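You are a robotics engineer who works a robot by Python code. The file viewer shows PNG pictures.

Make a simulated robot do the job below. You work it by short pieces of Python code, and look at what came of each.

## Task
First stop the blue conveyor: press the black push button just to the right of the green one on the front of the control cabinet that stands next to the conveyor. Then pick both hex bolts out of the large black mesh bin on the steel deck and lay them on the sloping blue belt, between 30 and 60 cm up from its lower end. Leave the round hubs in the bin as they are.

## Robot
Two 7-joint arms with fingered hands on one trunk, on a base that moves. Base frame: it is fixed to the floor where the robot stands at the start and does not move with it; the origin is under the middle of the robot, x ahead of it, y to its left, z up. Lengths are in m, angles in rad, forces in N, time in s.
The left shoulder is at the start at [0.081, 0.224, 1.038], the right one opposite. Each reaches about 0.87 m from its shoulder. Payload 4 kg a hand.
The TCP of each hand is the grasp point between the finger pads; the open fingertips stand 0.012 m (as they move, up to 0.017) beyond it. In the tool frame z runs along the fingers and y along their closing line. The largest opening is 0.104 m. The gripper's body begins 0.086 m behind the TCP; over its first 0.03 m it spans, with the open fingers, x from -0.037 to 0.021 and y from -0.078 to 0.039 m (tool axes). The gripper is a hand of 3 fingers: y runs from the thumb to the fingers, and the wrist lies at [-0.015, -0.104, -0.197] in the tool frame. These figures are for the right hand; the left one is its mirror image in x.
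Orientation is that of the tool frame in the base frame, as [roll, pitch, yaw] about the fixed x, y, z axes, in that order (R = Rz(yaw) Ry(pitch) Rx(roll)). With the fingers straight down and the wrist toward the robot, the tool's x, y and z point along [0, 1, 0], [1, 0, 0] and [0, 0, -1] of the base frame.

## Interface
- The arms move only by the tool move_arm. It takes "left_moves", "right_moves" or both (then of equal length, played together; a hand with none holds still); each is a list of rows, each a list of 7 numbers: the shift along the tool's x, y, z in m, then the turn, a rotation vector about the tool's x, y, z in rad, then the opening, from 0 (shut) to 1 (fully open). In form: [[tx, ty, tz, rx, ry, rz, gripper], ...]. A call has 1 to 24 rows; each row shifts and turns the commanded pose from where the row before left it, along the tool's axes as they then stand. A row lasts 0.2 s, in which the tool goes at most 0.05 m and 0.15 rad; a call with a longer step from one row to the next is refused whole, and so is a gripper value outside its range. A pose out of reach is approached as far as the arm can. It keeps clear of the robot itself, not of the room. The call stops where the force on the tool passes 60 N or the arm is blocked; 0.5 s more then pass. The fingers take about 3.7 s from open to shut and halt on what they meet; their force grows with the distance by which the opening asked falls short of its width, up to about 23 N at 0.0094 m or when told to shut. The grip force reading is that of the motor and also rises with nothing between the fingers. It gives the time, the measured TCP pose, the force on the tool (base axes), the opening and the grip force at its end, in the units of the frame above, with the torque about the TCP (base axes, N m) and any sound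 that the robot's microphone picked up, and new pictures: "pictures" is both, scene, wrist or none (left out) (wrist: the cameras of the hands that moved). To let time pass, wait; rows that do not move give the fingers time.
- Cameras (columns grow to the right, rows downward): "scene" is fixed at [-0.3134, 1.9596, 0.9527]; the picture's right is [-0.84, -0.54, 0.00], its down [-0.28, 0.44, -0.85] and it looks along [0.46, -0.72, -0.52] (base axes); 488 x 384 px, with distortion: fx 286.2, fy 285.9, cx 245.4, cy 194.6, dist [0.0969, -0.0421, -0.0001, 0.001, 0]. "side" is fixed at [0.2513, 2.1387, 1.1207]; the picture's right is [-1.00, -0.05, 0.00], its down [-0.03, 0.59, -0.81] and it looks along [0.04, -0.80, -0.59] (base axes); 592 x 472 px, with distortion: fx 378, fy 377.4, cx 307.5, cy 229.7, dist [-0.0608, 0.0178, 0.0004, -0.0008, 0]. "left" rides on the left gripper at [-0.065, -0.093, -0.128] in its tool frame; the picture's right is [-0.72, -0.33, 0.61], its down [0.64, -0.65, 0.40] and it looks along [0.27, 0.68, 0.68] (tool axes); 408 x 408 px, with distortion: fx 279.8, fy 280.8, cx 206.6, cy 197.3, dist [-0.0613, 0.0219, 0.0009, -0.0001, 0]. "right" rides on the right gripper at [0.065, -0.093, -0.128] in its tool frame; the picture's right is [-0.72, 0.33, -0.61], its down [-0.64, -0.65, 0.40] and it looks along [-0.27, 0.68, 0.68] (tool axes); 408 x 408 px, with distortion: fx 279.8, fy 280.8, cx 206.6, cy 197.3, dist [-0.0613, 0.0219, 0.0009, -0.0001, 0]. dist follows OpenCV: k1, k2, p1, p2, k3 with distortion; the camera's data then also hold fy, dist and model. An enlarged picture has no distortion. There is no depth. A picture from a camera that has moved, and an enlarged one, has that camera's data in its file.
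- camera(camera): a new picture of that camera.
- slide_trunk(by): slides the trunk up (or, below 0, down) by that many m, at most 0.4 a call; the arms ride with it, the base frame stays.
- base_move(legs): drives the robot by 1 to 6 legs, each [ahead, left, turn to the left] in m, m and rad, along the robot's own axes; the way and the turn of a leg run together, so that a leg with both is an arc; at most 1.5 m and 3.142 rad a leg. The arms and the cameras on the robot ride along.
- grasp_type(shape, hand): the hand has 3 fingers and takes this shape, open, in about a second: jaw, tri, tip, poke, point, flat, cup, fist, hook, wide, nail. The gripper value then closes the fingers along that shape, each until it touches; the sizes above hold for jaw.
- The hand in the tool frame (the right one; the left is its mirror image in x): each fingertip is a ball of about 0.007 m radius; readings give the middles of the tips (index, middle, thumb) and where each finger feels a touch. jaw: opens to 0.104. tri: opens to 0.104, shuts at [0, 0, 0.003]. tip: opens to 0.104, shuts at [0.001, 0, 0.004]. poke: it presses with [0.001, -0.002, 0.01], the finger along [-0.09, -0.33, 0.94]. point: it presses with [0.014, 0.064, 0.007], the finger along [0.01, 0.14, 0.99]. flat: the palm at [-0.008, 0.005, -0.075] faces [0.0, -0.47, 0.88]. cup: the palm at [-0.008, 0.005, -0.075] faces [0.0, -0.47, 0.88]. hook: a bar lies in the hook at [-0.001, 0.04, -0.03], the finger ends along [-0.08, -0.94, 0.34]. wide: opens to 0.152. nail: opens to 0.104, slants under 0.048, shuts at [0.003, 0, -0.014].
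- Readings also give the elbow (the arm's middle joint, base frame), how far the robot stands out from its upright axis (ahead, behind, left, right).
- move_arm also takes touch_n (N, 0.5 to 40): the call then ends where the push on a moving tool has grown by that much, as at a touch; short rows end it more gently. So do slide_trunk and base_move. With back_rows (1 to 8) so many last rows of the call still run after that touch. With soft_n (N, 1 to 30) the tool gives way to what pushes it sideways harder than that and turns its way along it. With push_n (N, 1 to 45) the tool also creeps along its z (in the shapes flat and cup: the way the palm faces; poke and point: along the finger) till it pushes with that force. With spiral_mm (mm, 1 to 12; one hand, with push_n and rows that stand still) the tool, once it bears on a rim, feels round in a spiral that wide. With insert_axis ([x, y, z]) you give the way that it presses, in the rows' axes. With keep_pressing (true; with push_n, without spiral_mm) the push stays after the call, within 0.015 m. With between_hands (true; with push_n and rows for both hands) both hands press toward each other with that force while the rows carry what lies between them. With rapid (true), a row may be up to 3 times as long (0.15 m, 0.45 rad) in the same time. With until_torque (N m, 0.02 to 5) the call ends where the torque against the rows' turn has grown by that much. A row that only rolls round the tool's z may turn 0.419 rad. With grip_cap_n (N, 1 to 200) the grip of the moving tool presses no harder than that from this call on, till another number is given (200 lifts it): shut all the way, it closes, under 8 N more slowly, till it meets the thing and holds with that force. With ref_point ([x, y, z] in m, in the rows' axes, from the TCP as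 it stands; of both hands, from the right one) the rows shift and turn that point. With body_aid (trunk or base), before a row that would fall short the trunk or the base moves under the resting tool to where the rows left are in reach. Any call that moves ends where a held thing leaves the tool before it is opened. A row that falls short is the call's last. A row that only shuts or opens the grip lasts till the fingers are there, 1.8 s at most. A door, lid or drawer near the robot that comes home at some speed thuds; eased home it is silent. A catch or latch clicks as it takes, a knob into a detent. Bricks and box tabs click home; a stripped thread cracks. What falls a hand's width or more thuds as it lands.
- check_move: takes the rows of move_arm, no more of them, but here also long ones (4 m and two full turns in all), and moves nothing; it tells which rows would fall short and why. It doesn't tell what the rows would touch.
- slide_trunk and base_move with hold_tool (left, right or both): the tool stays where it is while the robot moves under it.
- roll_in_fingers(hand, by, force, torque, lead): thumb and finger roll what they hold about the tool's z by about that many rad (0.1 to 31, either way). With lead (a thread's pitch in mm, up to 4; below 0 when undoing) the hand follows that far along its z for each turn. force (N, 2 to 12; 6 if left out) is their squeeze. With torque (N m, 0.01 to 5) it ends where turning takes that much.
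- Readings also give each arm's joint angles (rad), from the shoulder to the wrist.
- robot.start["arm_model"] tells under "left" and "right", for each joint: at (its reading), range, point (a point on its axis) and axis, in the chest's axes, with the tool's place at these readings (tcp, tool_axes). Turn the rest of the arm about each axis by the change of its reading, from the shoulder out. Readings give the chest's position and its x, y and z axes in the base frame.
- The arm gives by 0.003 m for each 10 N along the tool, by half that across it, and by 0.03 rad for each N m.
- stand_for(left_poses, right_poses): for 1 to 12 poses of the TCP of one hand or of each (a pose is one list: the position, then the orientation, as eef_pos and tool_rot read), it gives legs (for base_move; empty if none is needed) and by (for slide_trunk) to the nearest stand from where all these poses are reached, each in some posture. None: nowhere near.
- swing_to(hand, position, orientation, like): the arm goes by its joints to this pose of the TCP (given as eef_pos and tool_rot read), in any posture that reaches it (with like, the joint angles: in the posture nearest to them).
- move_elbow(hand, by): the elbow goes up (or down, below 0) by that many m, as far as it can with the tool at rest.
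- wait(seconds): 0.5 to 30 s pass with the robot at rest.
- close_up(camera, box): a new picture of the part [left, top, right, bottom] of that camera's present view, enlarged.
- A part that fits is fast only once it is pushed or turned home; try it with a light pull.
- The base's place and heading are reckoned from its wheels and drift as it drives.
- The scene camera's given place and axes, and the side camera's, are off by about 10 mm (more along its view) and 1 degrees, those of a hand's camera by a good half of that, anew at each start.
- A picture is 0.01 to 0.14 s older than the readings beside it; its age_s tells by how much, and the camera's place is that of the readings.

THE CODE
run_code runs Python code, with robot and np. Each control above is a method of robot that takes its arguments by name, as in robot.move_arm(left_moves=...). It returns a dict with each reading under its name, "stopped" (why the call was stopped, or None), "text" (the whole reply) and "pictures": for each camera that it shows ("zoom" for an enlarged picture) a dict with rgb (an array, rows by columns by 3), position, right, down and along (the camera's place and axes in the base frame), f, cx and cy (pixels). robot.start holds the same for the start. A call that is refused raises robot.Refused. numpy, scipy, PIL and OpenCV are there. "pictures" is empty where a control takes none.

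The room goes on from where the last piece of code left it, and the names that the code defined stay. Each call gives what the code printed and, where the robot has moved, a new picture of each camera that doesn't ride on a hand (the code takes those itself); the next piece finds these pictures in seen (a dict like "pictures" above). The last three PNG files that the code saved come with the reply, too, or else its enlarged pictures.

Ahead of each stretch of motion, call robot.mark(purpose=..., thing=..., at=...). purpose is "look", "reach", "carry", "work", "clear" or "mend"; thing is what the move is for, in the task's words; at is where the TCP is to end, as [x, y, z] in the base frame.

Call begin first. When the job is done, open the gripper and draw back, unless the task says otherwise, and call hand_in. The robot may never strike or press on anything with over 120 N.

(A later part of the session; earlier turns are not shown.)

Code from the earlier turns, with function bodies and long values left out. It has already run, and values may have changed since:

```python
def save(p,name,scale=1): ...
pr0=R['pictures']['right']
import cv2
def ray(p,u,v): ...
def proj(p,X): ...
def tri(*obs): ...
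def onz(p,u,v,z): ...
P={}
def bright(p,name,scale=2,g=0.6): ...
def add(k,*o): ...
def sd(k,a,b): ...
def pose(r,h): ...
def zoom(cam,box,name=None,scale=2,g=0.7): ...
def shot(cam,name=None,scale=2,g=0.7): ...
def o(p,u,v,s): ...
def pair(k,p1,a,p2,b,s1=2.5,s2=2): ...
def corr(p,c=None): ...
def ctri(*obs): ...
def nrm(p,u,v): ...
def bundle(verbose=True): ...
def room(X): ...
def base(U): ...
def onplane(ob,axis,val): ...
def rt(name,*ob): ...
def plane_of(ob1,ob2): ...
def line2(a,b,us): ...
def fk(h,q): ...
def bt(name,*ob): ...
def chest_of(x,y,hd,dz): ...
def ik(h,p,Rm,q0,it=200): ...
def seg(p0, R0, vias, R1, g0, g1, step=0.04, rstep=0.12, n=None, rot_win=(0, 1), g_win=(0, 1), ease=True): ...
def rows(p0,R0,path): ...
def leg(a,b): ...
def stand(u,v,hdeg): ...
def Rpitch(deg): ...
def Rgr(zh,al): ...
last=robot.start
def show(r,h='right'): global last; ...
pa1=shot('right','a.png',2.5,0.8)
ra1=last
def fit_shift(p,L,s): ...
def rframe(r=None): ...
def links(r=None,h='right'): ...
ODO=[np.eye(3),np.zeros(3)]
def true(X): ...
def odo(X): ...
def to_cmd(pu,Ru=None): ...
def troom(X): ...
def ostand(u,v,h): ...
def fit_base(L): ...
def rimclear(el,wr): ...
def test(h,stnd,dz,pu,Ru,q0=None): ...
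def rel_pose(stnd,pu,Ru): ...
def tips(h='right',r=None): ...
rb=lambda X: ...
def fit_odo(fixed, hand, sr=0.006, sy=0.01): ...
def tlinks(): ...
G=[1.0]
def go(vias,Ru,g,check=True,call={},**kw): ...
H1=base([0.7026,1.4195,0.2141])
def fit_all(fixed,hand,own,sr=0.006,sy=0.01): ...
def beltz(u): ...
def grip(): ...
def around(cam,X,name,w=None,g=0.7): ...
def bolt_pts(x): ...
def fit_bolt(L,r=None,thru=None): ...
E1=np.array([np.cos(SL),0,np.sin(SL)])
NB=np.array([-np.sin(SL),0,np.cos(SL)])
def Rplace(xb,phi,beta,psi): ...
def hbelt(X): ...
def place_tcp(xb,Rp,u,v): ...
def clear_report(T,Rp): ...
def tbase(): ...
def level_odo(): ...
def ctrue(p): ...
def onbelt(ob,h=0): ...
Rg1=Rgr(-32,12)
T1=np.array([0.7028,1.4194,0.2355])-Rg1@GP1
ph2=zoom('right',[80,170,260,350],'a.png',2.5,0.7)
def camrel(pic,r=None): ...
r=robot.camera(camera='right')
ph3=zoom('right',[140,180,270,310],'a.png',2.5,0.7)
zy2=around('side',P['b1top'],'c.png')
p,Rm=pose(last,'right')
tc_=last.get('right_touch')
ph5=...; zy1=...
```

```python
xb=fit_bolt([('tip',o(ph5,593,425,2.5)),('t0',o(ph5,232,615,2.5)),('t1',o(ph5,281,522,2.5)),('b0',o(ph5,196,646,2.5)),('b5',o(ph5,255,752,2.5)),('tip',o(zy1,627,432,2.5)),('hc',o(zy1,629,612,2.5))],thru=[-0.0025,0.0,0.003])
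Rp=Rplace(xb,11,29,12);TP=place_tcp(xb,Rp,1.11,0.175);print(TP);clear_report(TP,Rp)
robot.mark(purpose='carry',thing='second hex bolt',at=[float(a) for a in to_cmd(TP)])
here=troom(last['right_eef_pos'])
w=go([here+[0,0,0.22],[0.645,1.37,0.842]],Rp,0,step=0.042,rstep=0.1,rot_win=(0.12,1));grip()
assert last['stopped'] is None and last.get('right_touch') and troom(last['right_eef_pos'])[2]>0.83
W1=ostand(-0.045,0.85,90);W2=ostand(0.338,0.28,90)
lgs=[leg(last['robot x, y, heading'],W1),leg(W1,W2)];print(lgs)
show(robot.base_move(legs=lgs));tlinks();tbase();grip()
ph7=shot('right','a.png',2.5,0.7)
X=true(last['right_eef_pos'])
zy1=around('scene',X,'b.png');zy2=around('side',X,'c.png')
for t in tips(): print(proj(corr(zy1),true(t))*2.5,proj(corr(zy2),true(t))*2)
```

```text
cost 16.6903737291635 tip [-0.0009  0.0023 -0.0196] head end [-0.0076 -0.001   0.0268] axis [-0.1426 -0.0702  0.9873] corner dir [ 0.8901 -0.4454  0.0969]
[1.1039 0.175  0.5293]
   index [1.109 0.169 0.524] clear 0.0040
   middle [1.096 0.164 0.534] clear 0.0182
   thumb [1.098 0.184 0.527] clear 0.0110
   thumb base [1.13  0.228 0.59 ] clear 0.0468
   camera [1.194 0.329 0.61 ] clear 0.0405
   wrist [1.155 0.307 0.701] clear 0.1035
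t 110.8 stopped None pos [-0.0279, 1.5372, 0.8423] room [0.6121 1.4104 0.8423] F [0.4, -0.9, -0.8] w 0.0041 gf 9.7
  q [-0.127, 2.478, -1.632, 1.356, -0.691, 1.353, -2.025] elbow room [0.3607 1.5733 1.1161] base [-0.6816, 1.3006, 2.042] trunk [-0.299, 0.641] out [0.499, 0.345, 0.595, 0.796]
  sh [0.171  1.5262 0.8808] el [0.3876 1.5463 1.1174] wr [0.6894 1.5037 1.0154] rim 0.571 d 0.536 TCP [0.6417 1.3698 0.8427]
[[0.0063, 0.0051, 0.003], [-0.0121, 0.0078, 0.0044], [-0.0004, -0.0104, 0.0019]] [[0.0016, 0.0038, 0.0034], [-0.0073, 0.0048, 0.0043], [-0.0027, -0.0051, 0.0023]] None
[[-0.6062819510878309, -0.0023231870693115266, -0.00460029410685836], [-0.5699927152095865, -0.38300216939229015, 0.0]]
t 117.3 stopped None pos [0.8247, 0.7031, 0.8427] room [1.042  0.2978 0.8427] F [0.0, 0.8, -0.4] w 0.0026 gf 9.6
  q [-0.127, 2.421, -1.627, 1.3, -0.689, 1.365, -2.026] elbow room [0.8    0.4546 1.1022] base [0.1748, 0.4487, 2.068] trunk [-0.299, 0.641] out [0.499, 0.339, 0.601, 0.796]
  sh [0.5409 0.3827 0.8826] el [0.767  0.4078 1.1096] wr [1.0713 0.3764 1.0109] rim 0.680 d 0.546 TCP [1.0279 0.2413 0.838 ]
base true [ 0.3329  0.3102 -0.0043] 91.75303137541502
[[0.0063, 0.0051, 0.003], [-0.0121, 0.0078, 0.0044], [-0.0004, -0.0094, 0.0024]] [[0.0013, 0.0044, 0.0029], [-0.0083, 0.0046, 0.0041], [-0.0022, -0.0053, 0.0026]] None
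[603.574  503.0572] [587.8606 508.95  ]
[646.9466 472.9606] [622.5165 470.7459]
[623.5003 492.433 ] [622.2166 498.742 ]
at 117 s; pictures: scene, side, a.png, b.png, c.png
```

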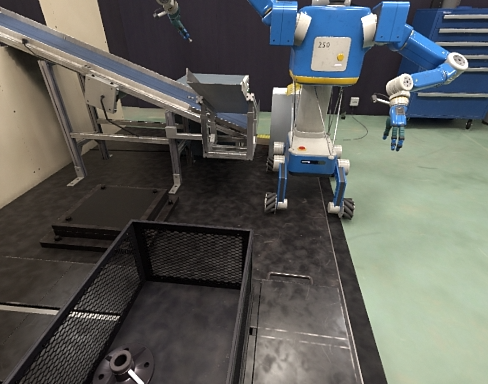

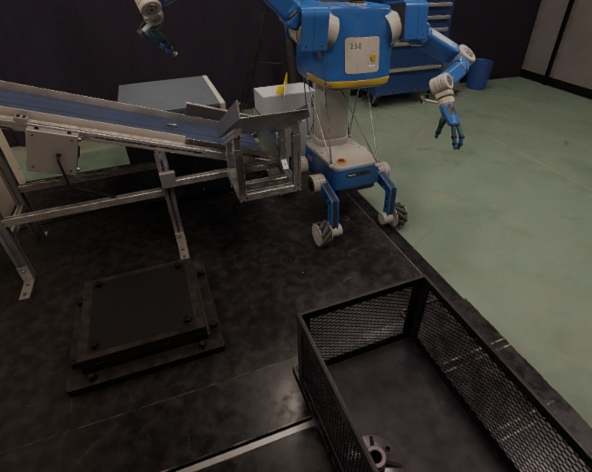

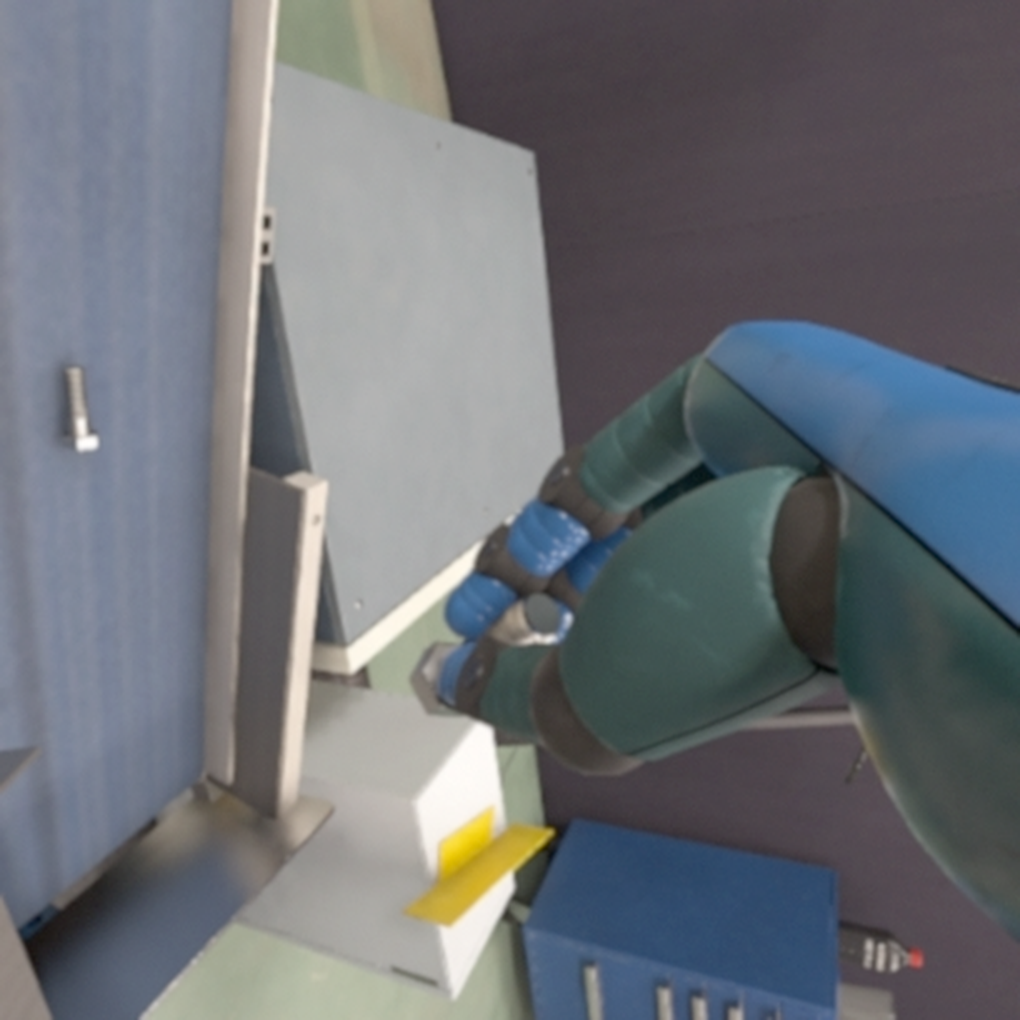

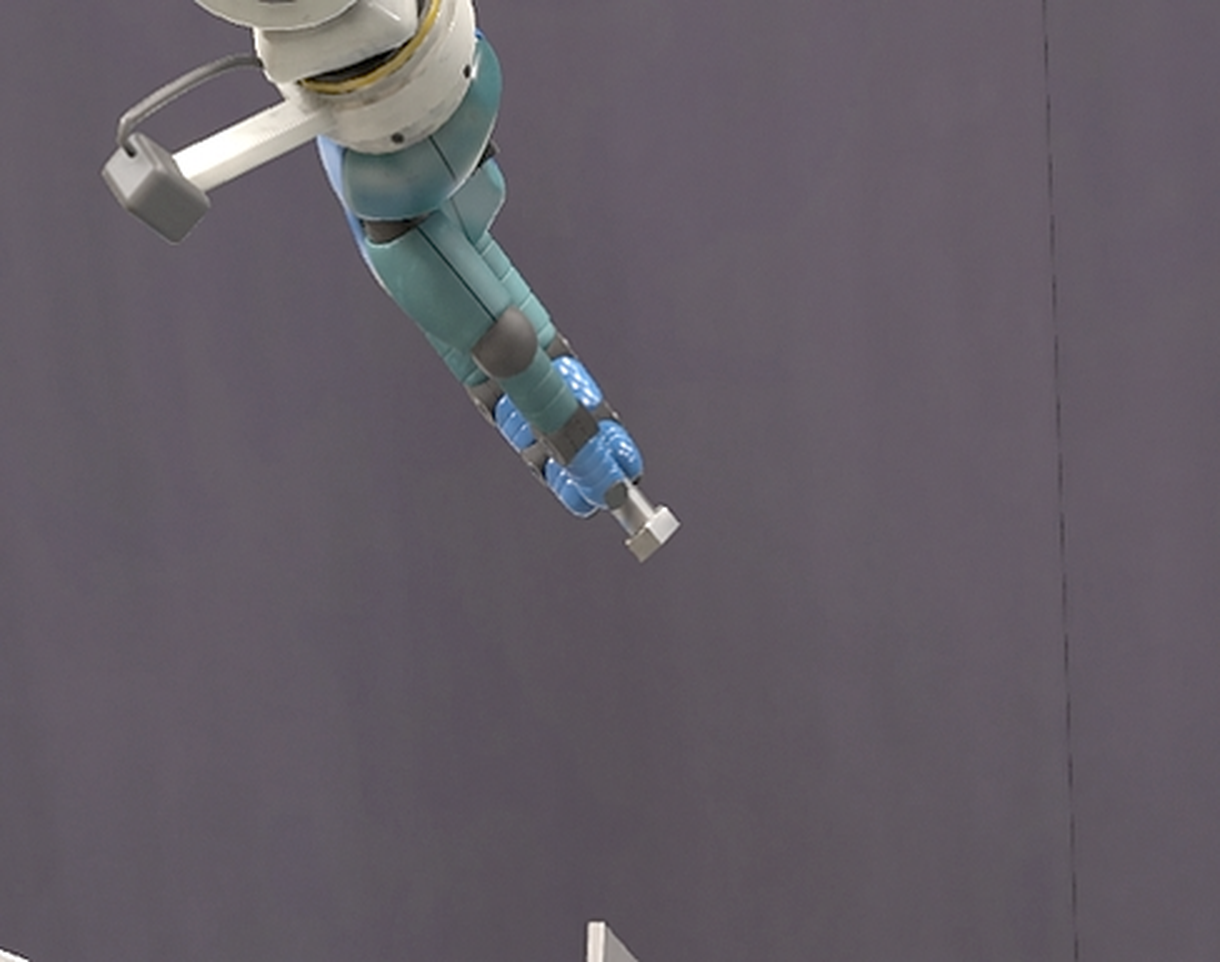

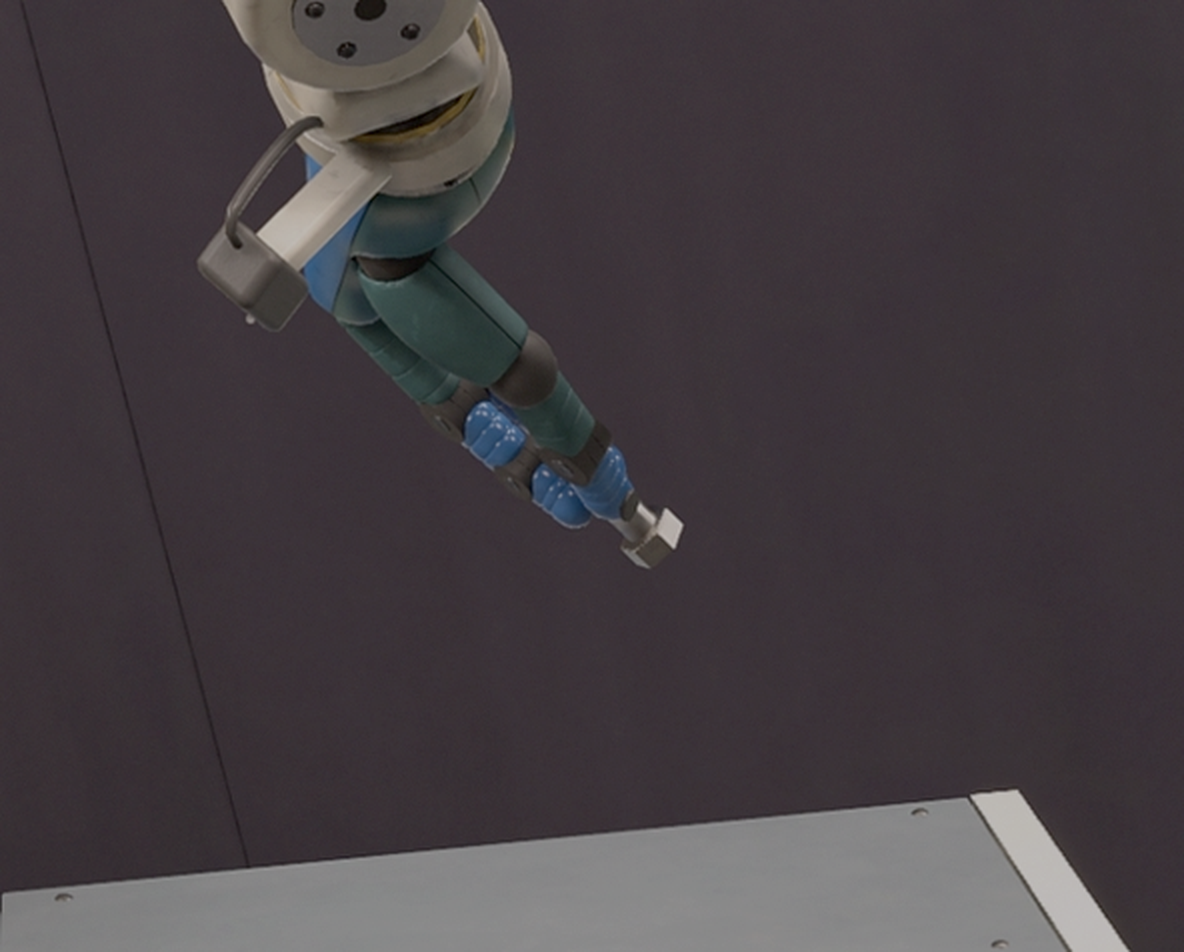

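```python
level_odo();tr=tips()
fxc=[(tr[0],o(zy1,584,499,2.5)),(tr[1],o(zy1,626,464,2.5)),(tr[2],o(zy1,604,486,2.5)),(tr[0],o(zy2,574,510,2)),(tr[2],o(zy2,610,497,2))]
hdc=[(P['cab_s'],o(ph7,487,510,2.5)),(P['cab_s2'],o(ph7,438,145,2.5)),(P['box_nl'],o(ph7,414,801,2.5)),(P['box_nr'],o(ph7,453,998,2.5)),(P['sign_tr'],o(ph7,556,829,2.5)),(P['sign_bl'],o(ph7,404,912,2.5)),(base([0.6615,-0.0455,0.4839]),o(ph7,334,806,2.5))]
fit_odo(fxc,hdc,sr=0.004,sy=0.02);tbase();w=tlinks()
print('bolt 1',onbelt(o(ph7,74,367,2.5),0.005),onbelt(o(ph7,86,445,2.5),0.0085))
ph8=zoom('right',[140,190,270,320],'a.png',2.5,0.7)
```

```text
shift [ 0.0046  0.0083 -0.0023] rot [ 0.0542  0.0616 -0.3833] res [0.5 1.1 0.3 0.8 0.5 1.2 0.3 0.5 0.7 1.1 0.5 1.5] TCP [1.0325 0.2496 0.8404]
base true [ 0.3372  0.3202 -0.0015] 91.36996683248826
  sh [0.5465 0.3944 0.8849] el [0.773  0.4188 1.1116] wr [1.077  0.385  1.0128] rim 0.683 d 0.546 TCP [1.0325 0.2496 0.8404]
bolt 1 [1.105  0.1173 0.5156] [1.0576 0.1143 0.5026]
at 117 s; pictures: a.png
```

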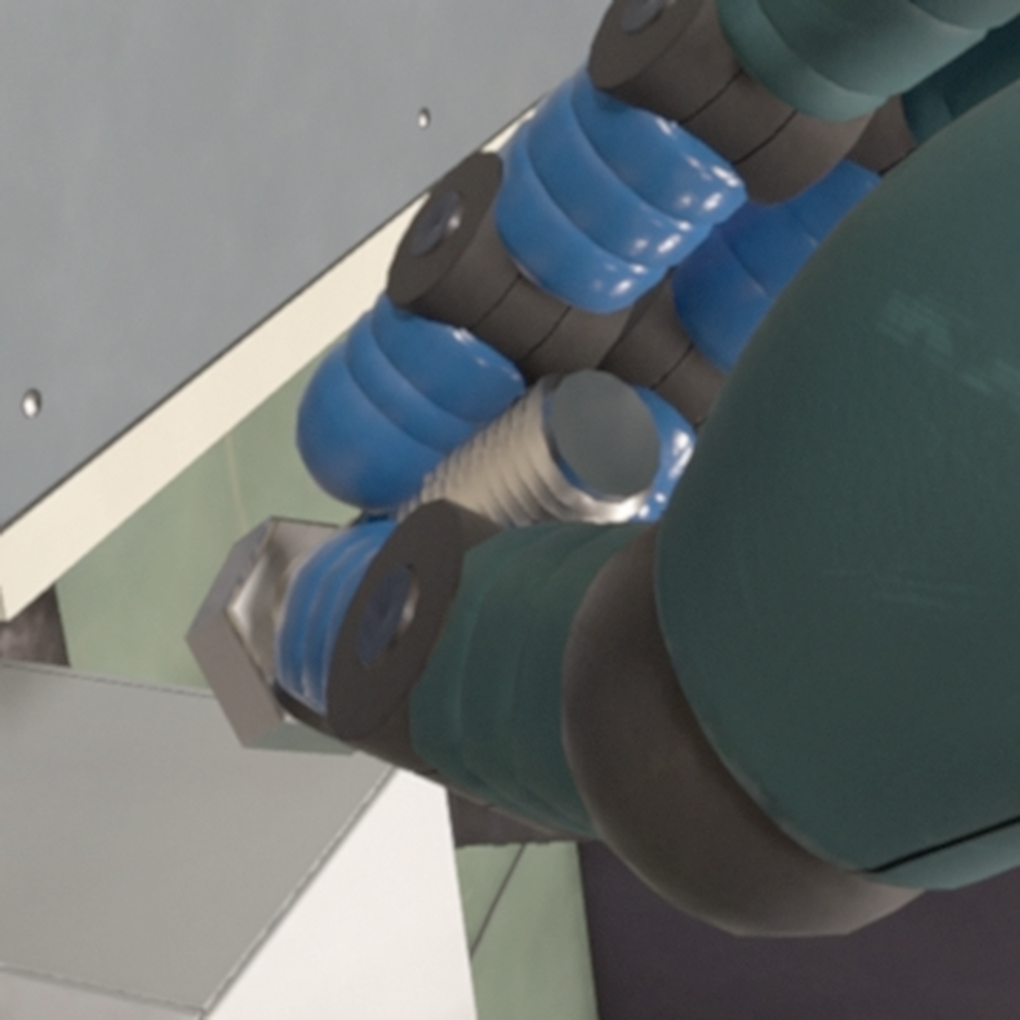

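```python
xb=fit_bolt([('tip',o(ph8,604,433,2.5)),('t0',o(ph8,224,609,2.5)),('t1',o(ph8,273,518,2.5)),('b0',o(ph8,186,637,2.5)),('b1',o(ph8,235,545,2.5)),('b5',o(ph8,245,747,2.5)),('t5',o(ph8,283,721,2.5)),('he',o(zy1,660,541,2.5)),('he',o(zy2,661,547,2))],thru=[-0.003,0.0,0.003])
Rp=Rplace(xb,12,30,13);TP=place_tcp(xb,Rp,1.085,0.178);print(TP);clear_report(TP,Rp)
robot.mark(purpose='carry',thing='second hex bolt',at=[float(a) for a in to_cmd(TP)])
p,Rm=pose(last,'right');pe,Re=to_cmd(TP-NB*0.006,Rp);c=robot.check_move(right_moves=rows(p,Rm,seg(p,Rm,[pe],Re,0,0)))['text'];print(c);assert 'every row' in c
w=go([TP+NB*0.12,TP+NB*0.013],Rp,0,step=0.04,rstep=0.1);grip()
ph8=shot('right','a.png',2.5,0.7)
X=true(last['right_eef_pos'])
zy1=around('scene',X,'b.png');zy2=around('side',X,'c.png')
for t in tips(): print(proj(corr(zy1),true(t))*2.5,proj(corr(zy2),true(t))*2)
```

```text
cost 8.044360787234968 tip [-0.0012  0.0034 -0.0199] head end [-0.0055 -0.0003  0.0268] axis [-0.0915 -0.0778  0.9928] corner dir [ 0.8831 -0.467   0.0448]
[1.0786 0.178  0.5214]
   index [1.084 0.175 0.515] clear 0.0048
   middle [1.07  0.166 0.525] clear 0.0183
   thumb [1.073 0.186 0.52 ] clear 0.0124
   thumb base [1.105 0.233 0.58 ] clear 0.0463
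   camera [1.165 0.337 0.597] clear 0.0378
   wrist [1.13  0.315 0.69 ] clear 0.1010
every row is in reach
right fingertips at the last pose, as now bent (base frame): [[0.906, 0.66, 0.511], [0.899, 0.647, 0.521], [0.891, 0.665, 0.515]]
t 120.0 stopped None pos [0.8959, 0.6582, 0.5375] room [1.0882 0.2274 0.5375] F [0.1, 0.0, -1.1] w 0.0026 gf 9.5
  q [-0.173, 1.609, -1.71, 0.775, -0.604, 1.121, -1.922] elbow room [0.8878 0.424  0.8691] base [0.1748, 0.4491, 2.068] trunk [-0.299, 0.641] out [0.499, 0.339, 0.602, 0.839]
  sh [0.5409 0.3954 0.8833] el [0.8619 0.3811 0.8785] wr [1.1241 0.3148 0.7047] rim 0.508 d 0.615 TCP [1.0751 0.1775 0.5351]
[[0.0063, 0.0051, 0.003], [-0.0121, 0.0078, 0.0044], [-0.0004, -0.0094, 0.0024]] [[0.0001, 0.0042, 0.0029], [-0.0078, 0.0048, 0.0042], [-0.0037, -0.0056, 0.0032]] None
[605.104  501.0465] [592.8997 500.0319]
[641.3414 473.0582] [622.5715 461.6042]
[621.6816 497.3754] [623.146  494.6004]
at 120 s; pictures: scene, side, a.png, b.png, c.png
```

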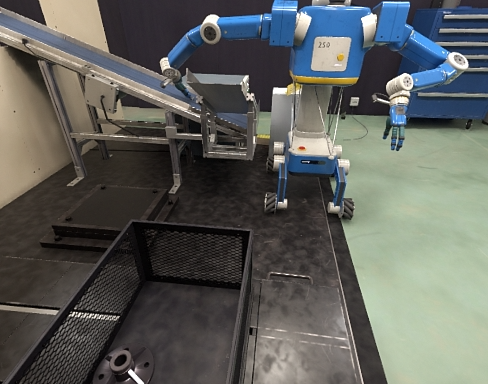

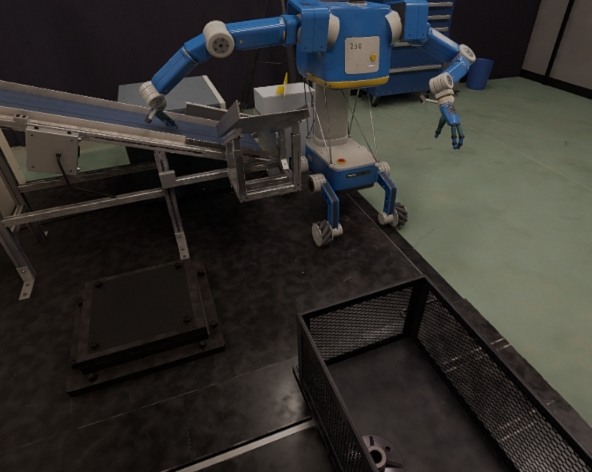

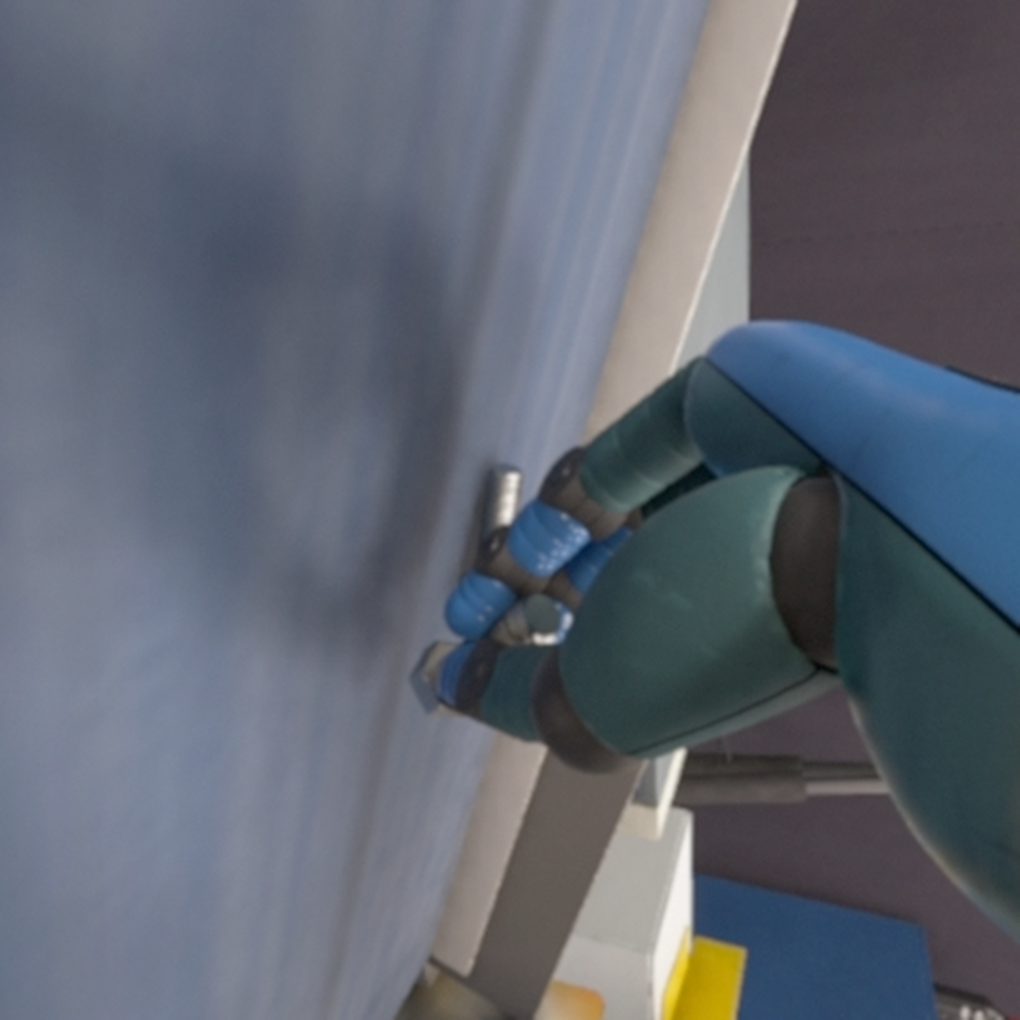

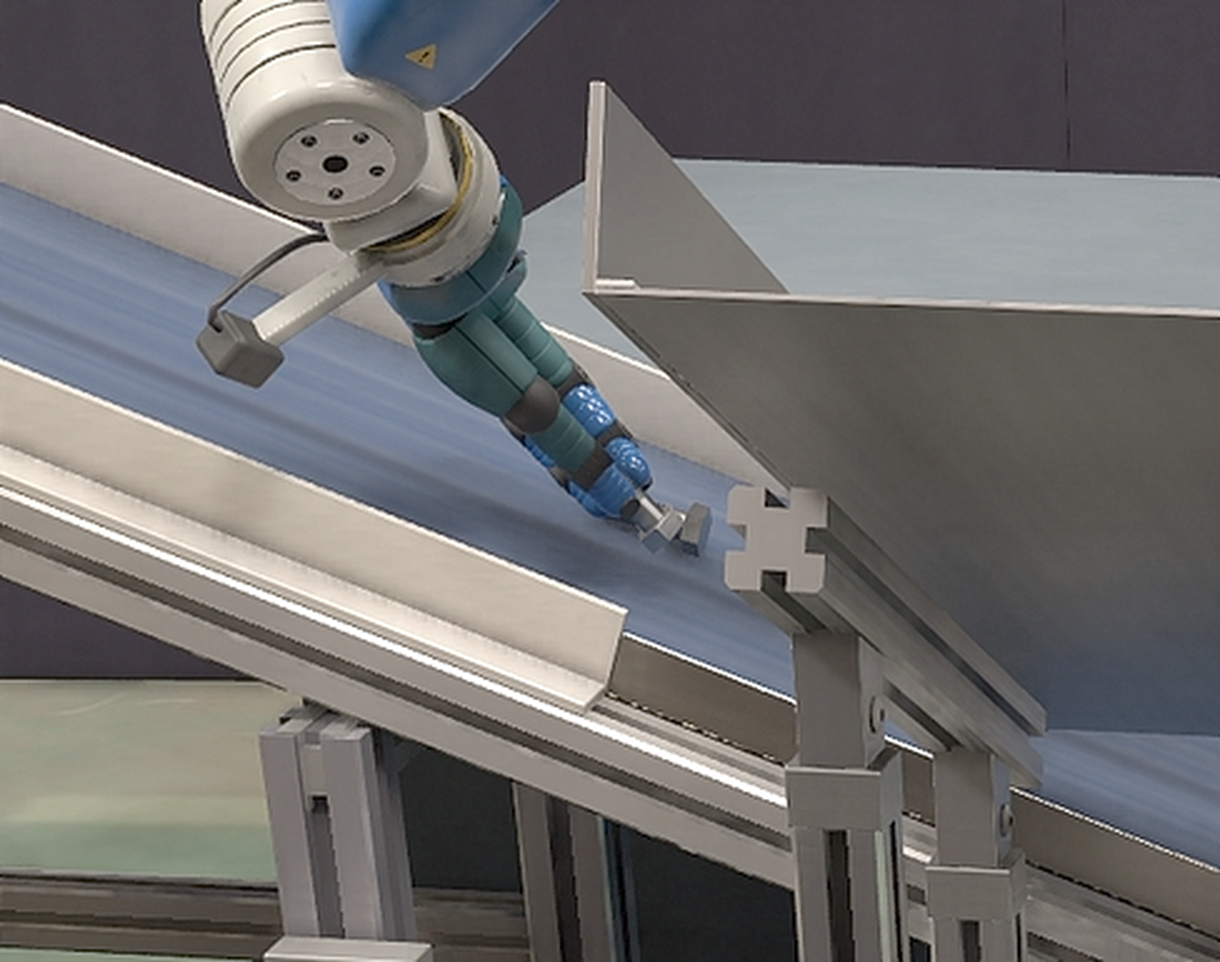

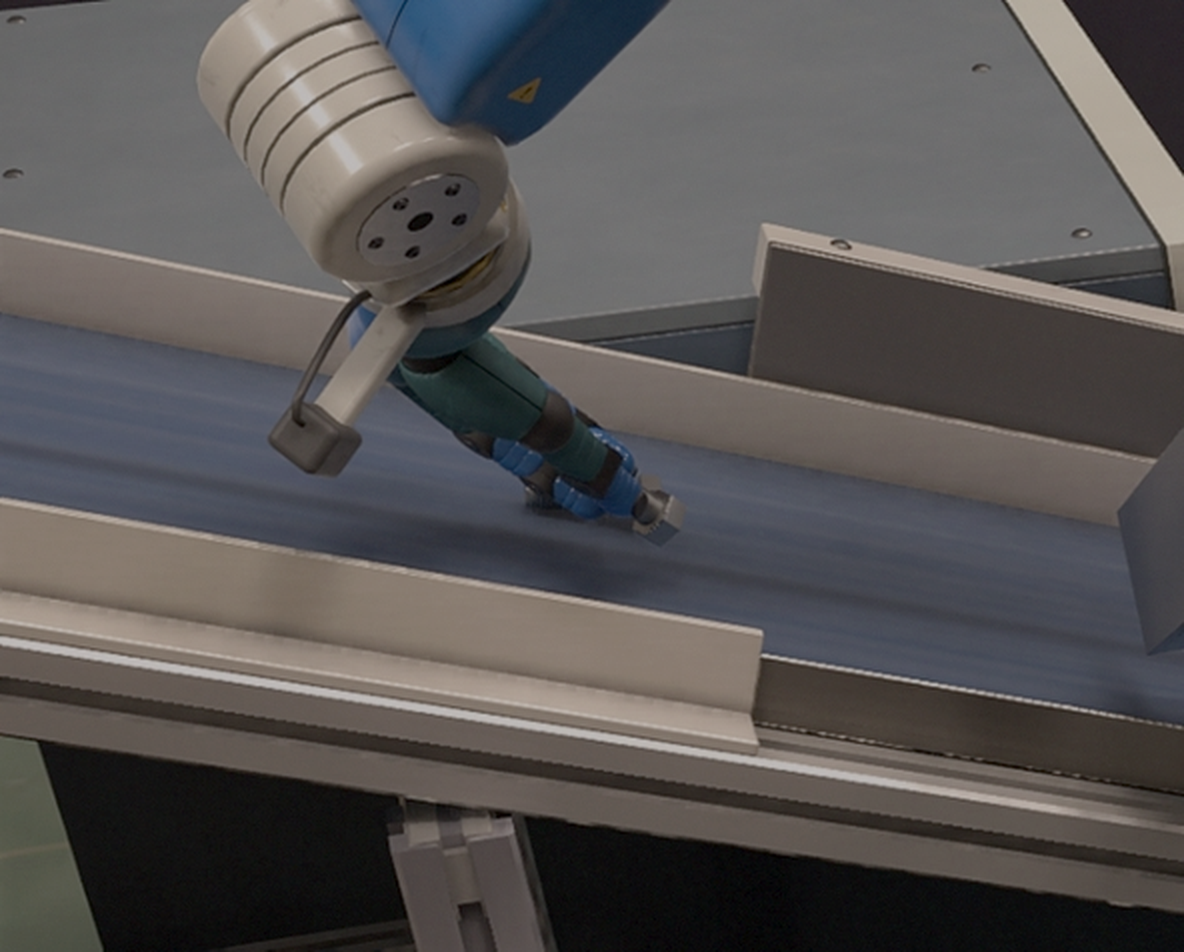

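```python
p,Rm=pose(last,'right');dn=ODO[0].T@base(-NB)
rw=[[float(a) for a in np.r_[Rm.T@dn*s,0,0,0,0]] for s in [0.003]*3+[0.0012]*9]
show(robot.move_arm(right_moves=rw,touch_n=2));tlinks();grip();gap=(troom(last['right_eef_pos'])-TP)@NB;print(gap)
ph9=zoom('right',[120,190,250,320],'a.png',2.5,0.7)
zy2=around('side',X,'c.png')
```

```text
t 122.2 stopped stopped in row 9 (right hand): the force on the tool changed by as much as was asked; the commanded pose now lies on the row's line, as far along as the tool got pos [0.8971, 0.661, 0.5235] room [1.0904 0.2295 0.5235] F [-0.4, -0.5, 1.2] w 0.0027 gf 9.9
  q [-0.176, 1.55, -1.702, 0.696, -0.602, 1.143, -1.927] elbow room [0.8882 0.418  0.8495] base [0.1747, 0.4491, 2.068] trunk [-0.299, 0.641] out [0.498, 0.338, 0.603, 0.841]
  sh [0.5403 0.3967 0.8832] el [0.8603 0.379  0.8599] wr [1.1263 0.3169 0.6905] rim 0.491 d 0.622 TCP [1.0774 0.1794 0.5211]
[[0.0063, 0.0051, 0.003], [-0.0121, 0.0078, 0.0044], [-0.0004, -0.0094, 0.0024]] [[0.0007, 0.0042, 0.0017], [-0.0081, 0.0036, 0.0034], [-0.0028, -0.0049, 0.003]] None
8.910182189039661e-05
at 122 s; pictures: scene, side, a.png, c.png
```

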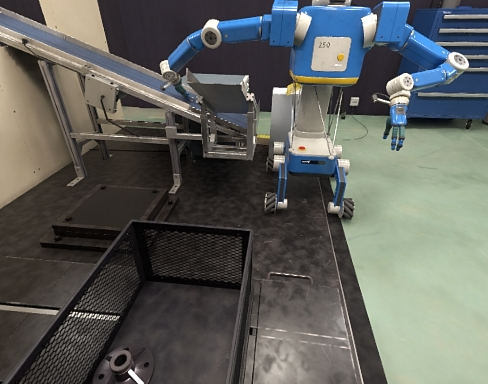

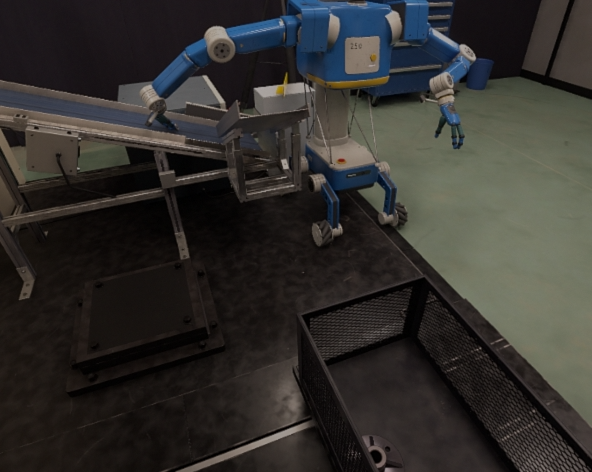

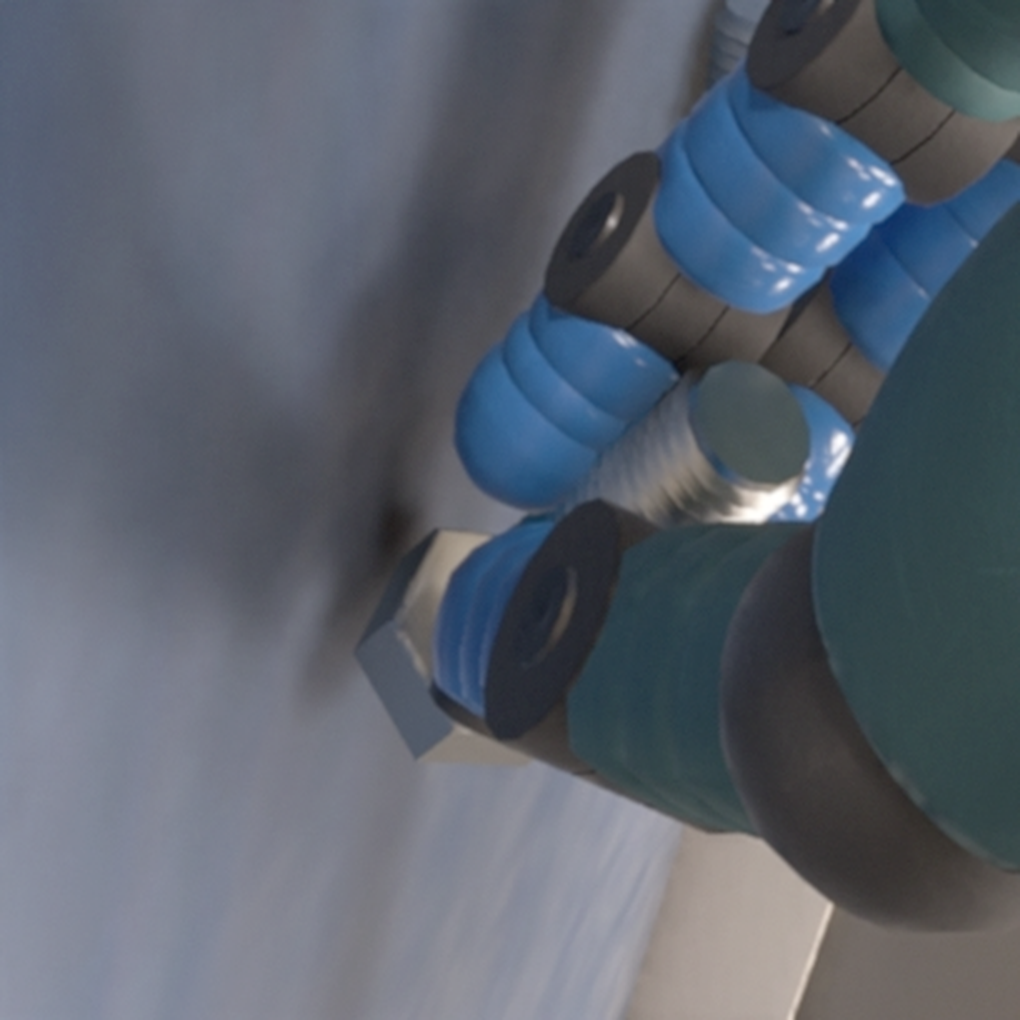

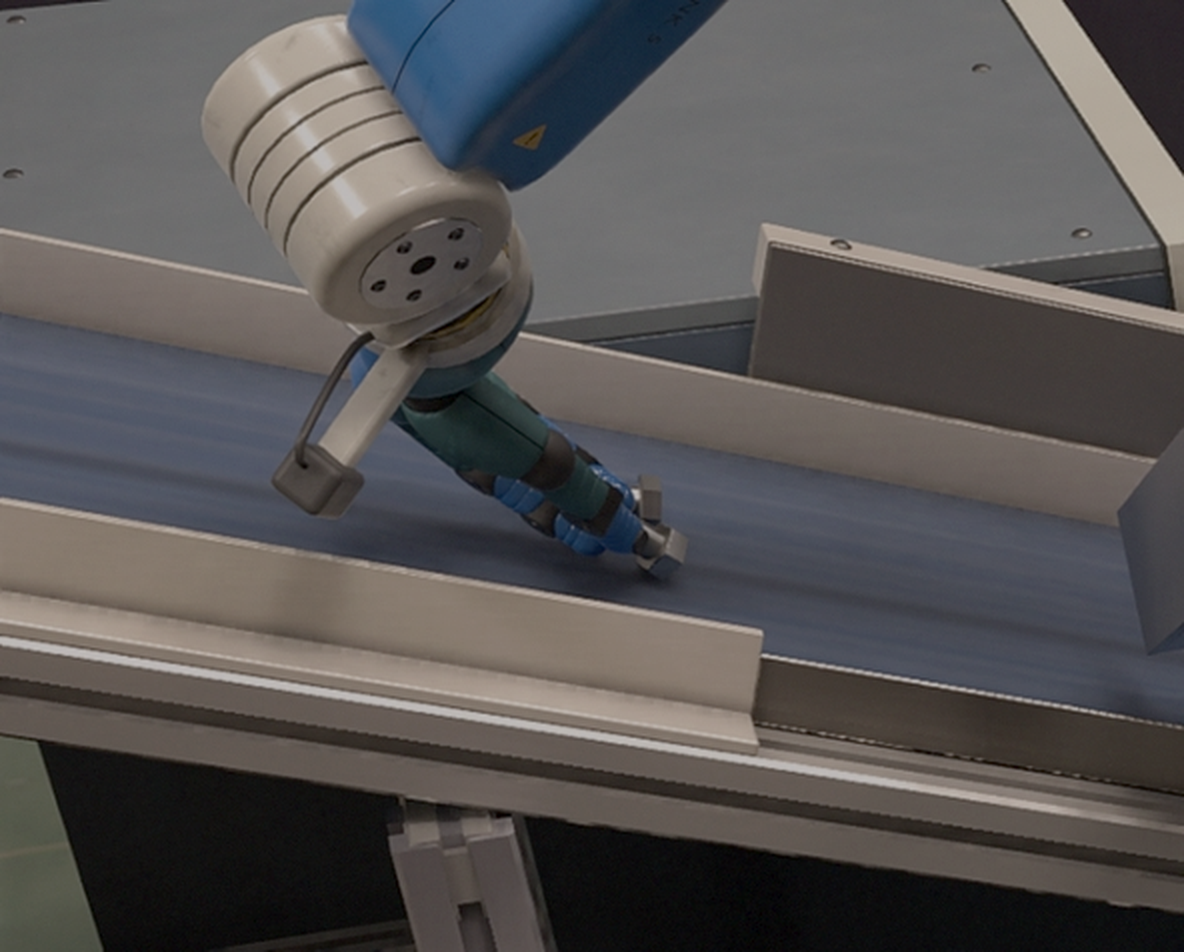

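```python
END=np.array([1.02,0.20,0.75])
robot.mark(purpose='clear',thing='second hex bolt',at=[float(a) for a in to_cmd(END)])
show(robot.move_arm(right_moves=[[0,0,0,0,0,0,g] for g in (0.07,0.12,0.16,0.22,0.32)]));G[0]=0.32;grip();print(last['text'].split('\n')[-3:])
ph9=zoom('right',[80,160,280,360],'a.png',2.5,0.7)
zy2=around('side',X,'c.png')
```

```text
t 125.1 stopped None pos [0.8992, 0.6611, 0.5228] room [1.0924 0.2287 0.5228] F [-0.4, -0.6, 0.5] w 0.0341 gf 0.0
  q [-0.178, 1.548, -1.702, 0.695, -0.6, 1.14, -1.927] elbow room [0.8882 0.418  0.8495] base [0.1747, 0.4491, 2.068] trunk [-0.299, 0.641] out [0.498, 0.338, 0.603, 0.841]
[[0.0061, 0.0238, 0.0033], [-0.0105, 0.0229, 0.0042], [0.0, -0.0246, 0.0029]] None None
['chest position: [0.16, 0.4433, 0.8886]', 'chest axes: [[-0.4808, 0.8768, -0.0018], [-0.8766, -0.4807, -0.0213], [-0.0195, -0.0086, 0.9998]]', 'stops so far: 1']
at 125 s; pictures: scene, side, a.png, c.png
```

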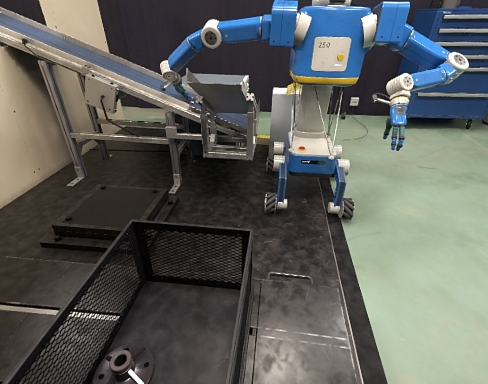

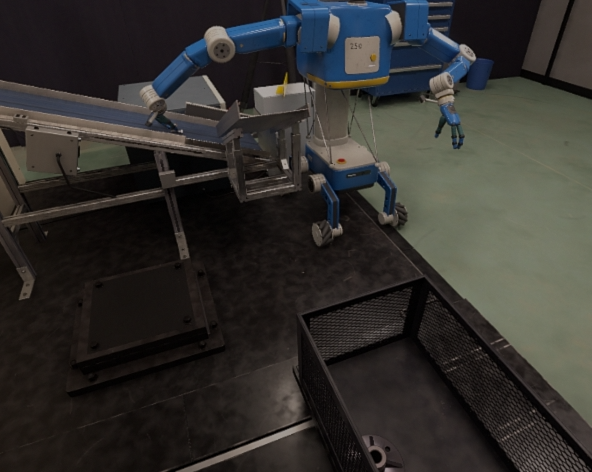

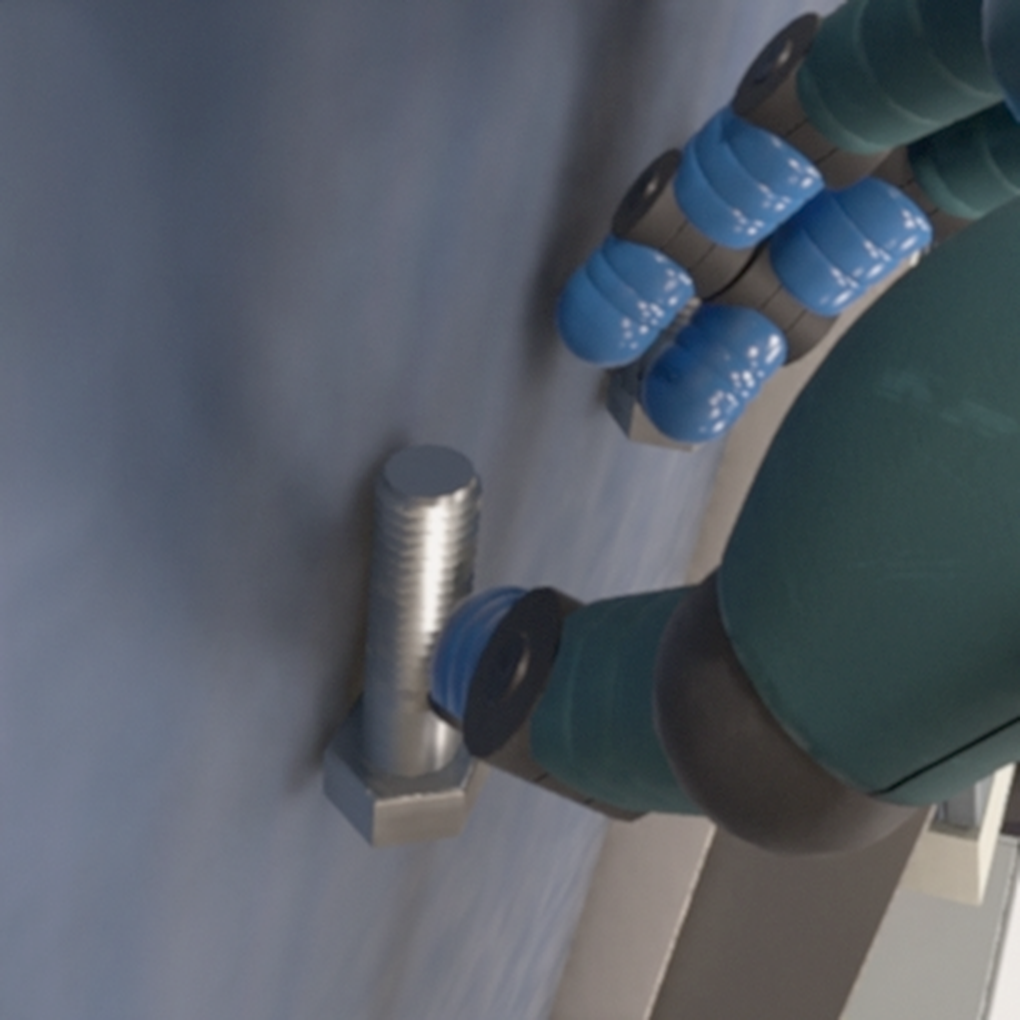

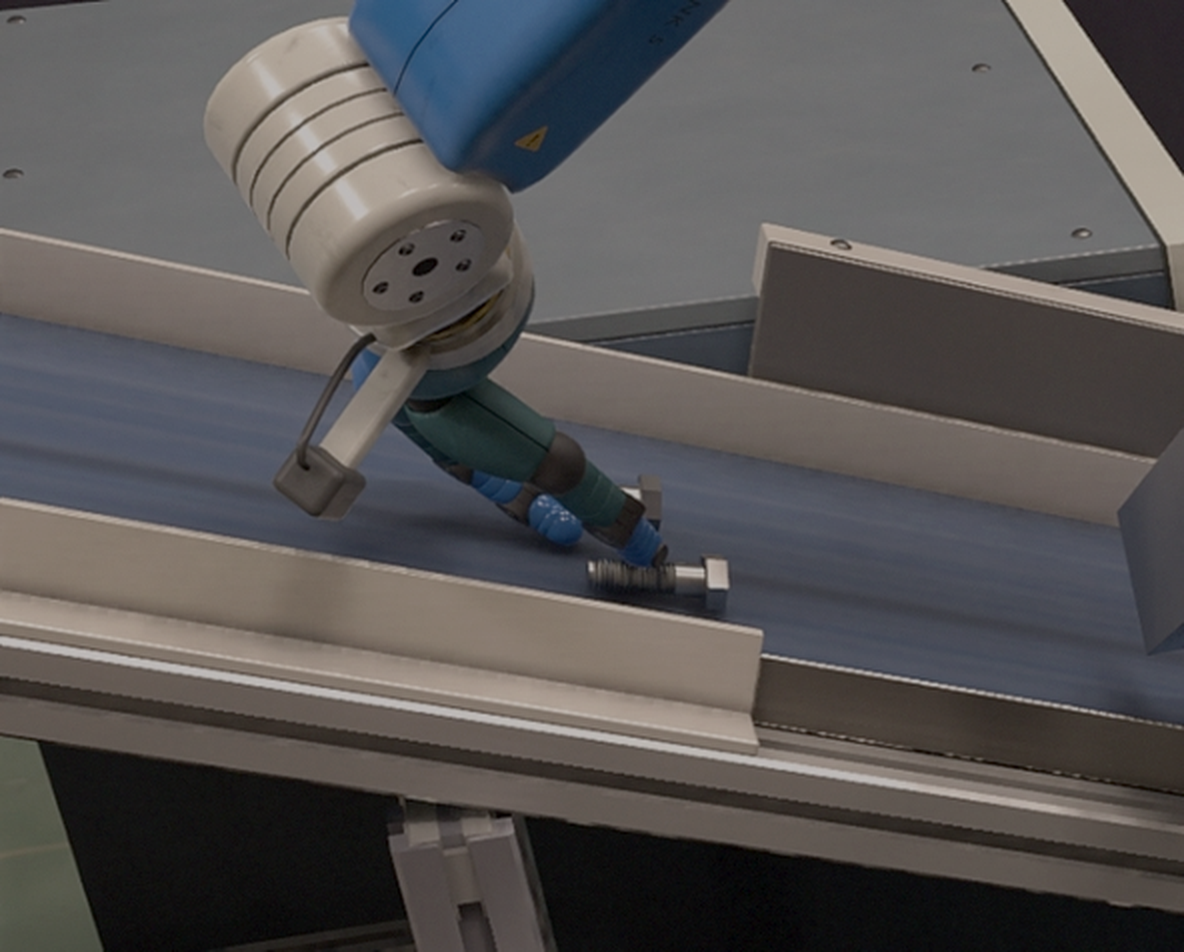

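```python
here=troom(last['right_eef_pos']);END=np.array([1.0,0.29,0.80])
robot.mark(purpose='clear',thing='second hex bolt',at=[float(a) for a in to_cmd(END)])
w=go([here+NB*0.13,END],None,1.0,step=0.04,g_win=(0.25,1))
zf_a=around('side',X)
show(robot.wait(seconds=2))
zf_b=around('side',X,'c.png')
print('diff',np.abs(cv2.GaussianBlur(zf_a['rgb'].astype(float),(0,0),1.2)-cv2.GaussianBlur(zf_b['rgb'].astype(float),(0,0),1.2))[220:330,240:400].max())
pf=shot('right','a.png',2.5,0.7)
zs_f=zoom('scene',[170,30,340,164],'b.png',2.5,0.7)
```

```text
t 128.3 stopped None pos [0.7776, 0.7256, 0.8034] room [1.0085 0.3378 0.8034] F [-0.6, -0.2, 0.5] w 0.0981 gf 0.0
  q [-0.147, 2.447, -1.48, 1.473, -0.756, 1.363, -1.854] elbow room [0.793 0.463 1.108] base [0.1748, 0.4491, 2.068] trunk [-0.299, 0.641] out [0.498, 0.338, 0.603, 0.769]
  sh [0.5437 0.3953 0.8846] el [0.7637 0.4281 1.1165] wr [1.0498 0.4295 0.97  ] rim 0.672 d 0.514 TCP [1.0008 0.2911 0.8011]
Traceback (most recent call last):
  File "code56", line 5, in <module>
    zf_a=around('side',X)
TypeError: around() missing 1 required positional argument: 'name'
at 128 s; pictures: scene, side
```

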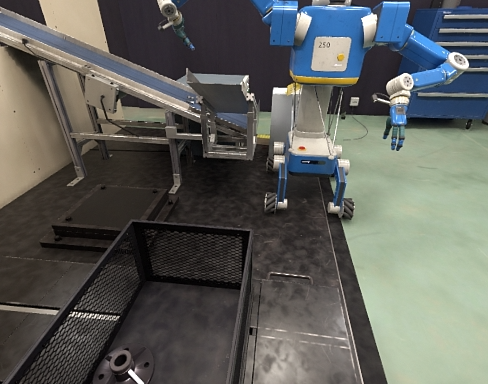

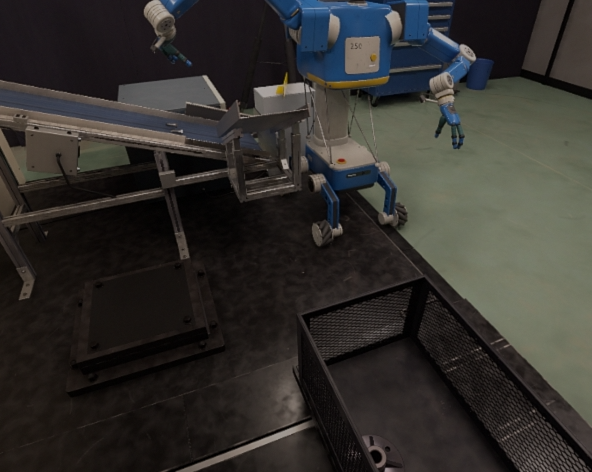

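```python
zf_a=around('side',X,None)
show(robot.wait(seconds=2))
zf_b=around('side',X,None)
bright({'rgb':np.vstack([zf_a['rgb'][200:340,200:450],zf_b['rgb'][200:340,200:450]])},'c.png',4,0.7)
pf=shot('right','a.png',2.5,0.7)
zs_f=zoom('scene',[170,30,340,164],'b.png',2.5,0.7)
for nm,u,v,h in [('b1 tip',527,495,.005),('b1 head',661,503,.0085),('b2 tip',590,574,.005),('b2 head',728,585,.0085)]:
    Q=onbelt(o(zy2,u,v,2),h);print(nm,Q,'up the belt: %.3f'%((Q-[0.70,0,beltz(0.70)])@E1))
```

```text
t 130.3 stopped None pos [0.7778, 0.7255, 0.8035] room [1.0086 0.3376 0.8035] F [-0.3, 0.6, -0.6] w 0.0981 gf 0.1
  q [-0.147, 2.445, -1.48, 1.473, -0.756, 1.365, -1.854] elbow room [0.793 0.463 1.108] base [0.1747, 0.4491, 2.068] trunk [-0.299, 0.641] out [0.498, 0.338, 0.603, 0.769]
b1 tip [1.1022 0.1179 0.5146] up the belt: 0.428
b1 head [1.055  0.109  0.5017] up the belt: 0.380
b2 tip [1.0874 0.1942 0.5094] up the belt: 0.413
b2 head [1.0404 0.1897 0.4965] up the belt: 0.364
at 130 s; pictures: scene, side, c.png, a.png, b.png
```

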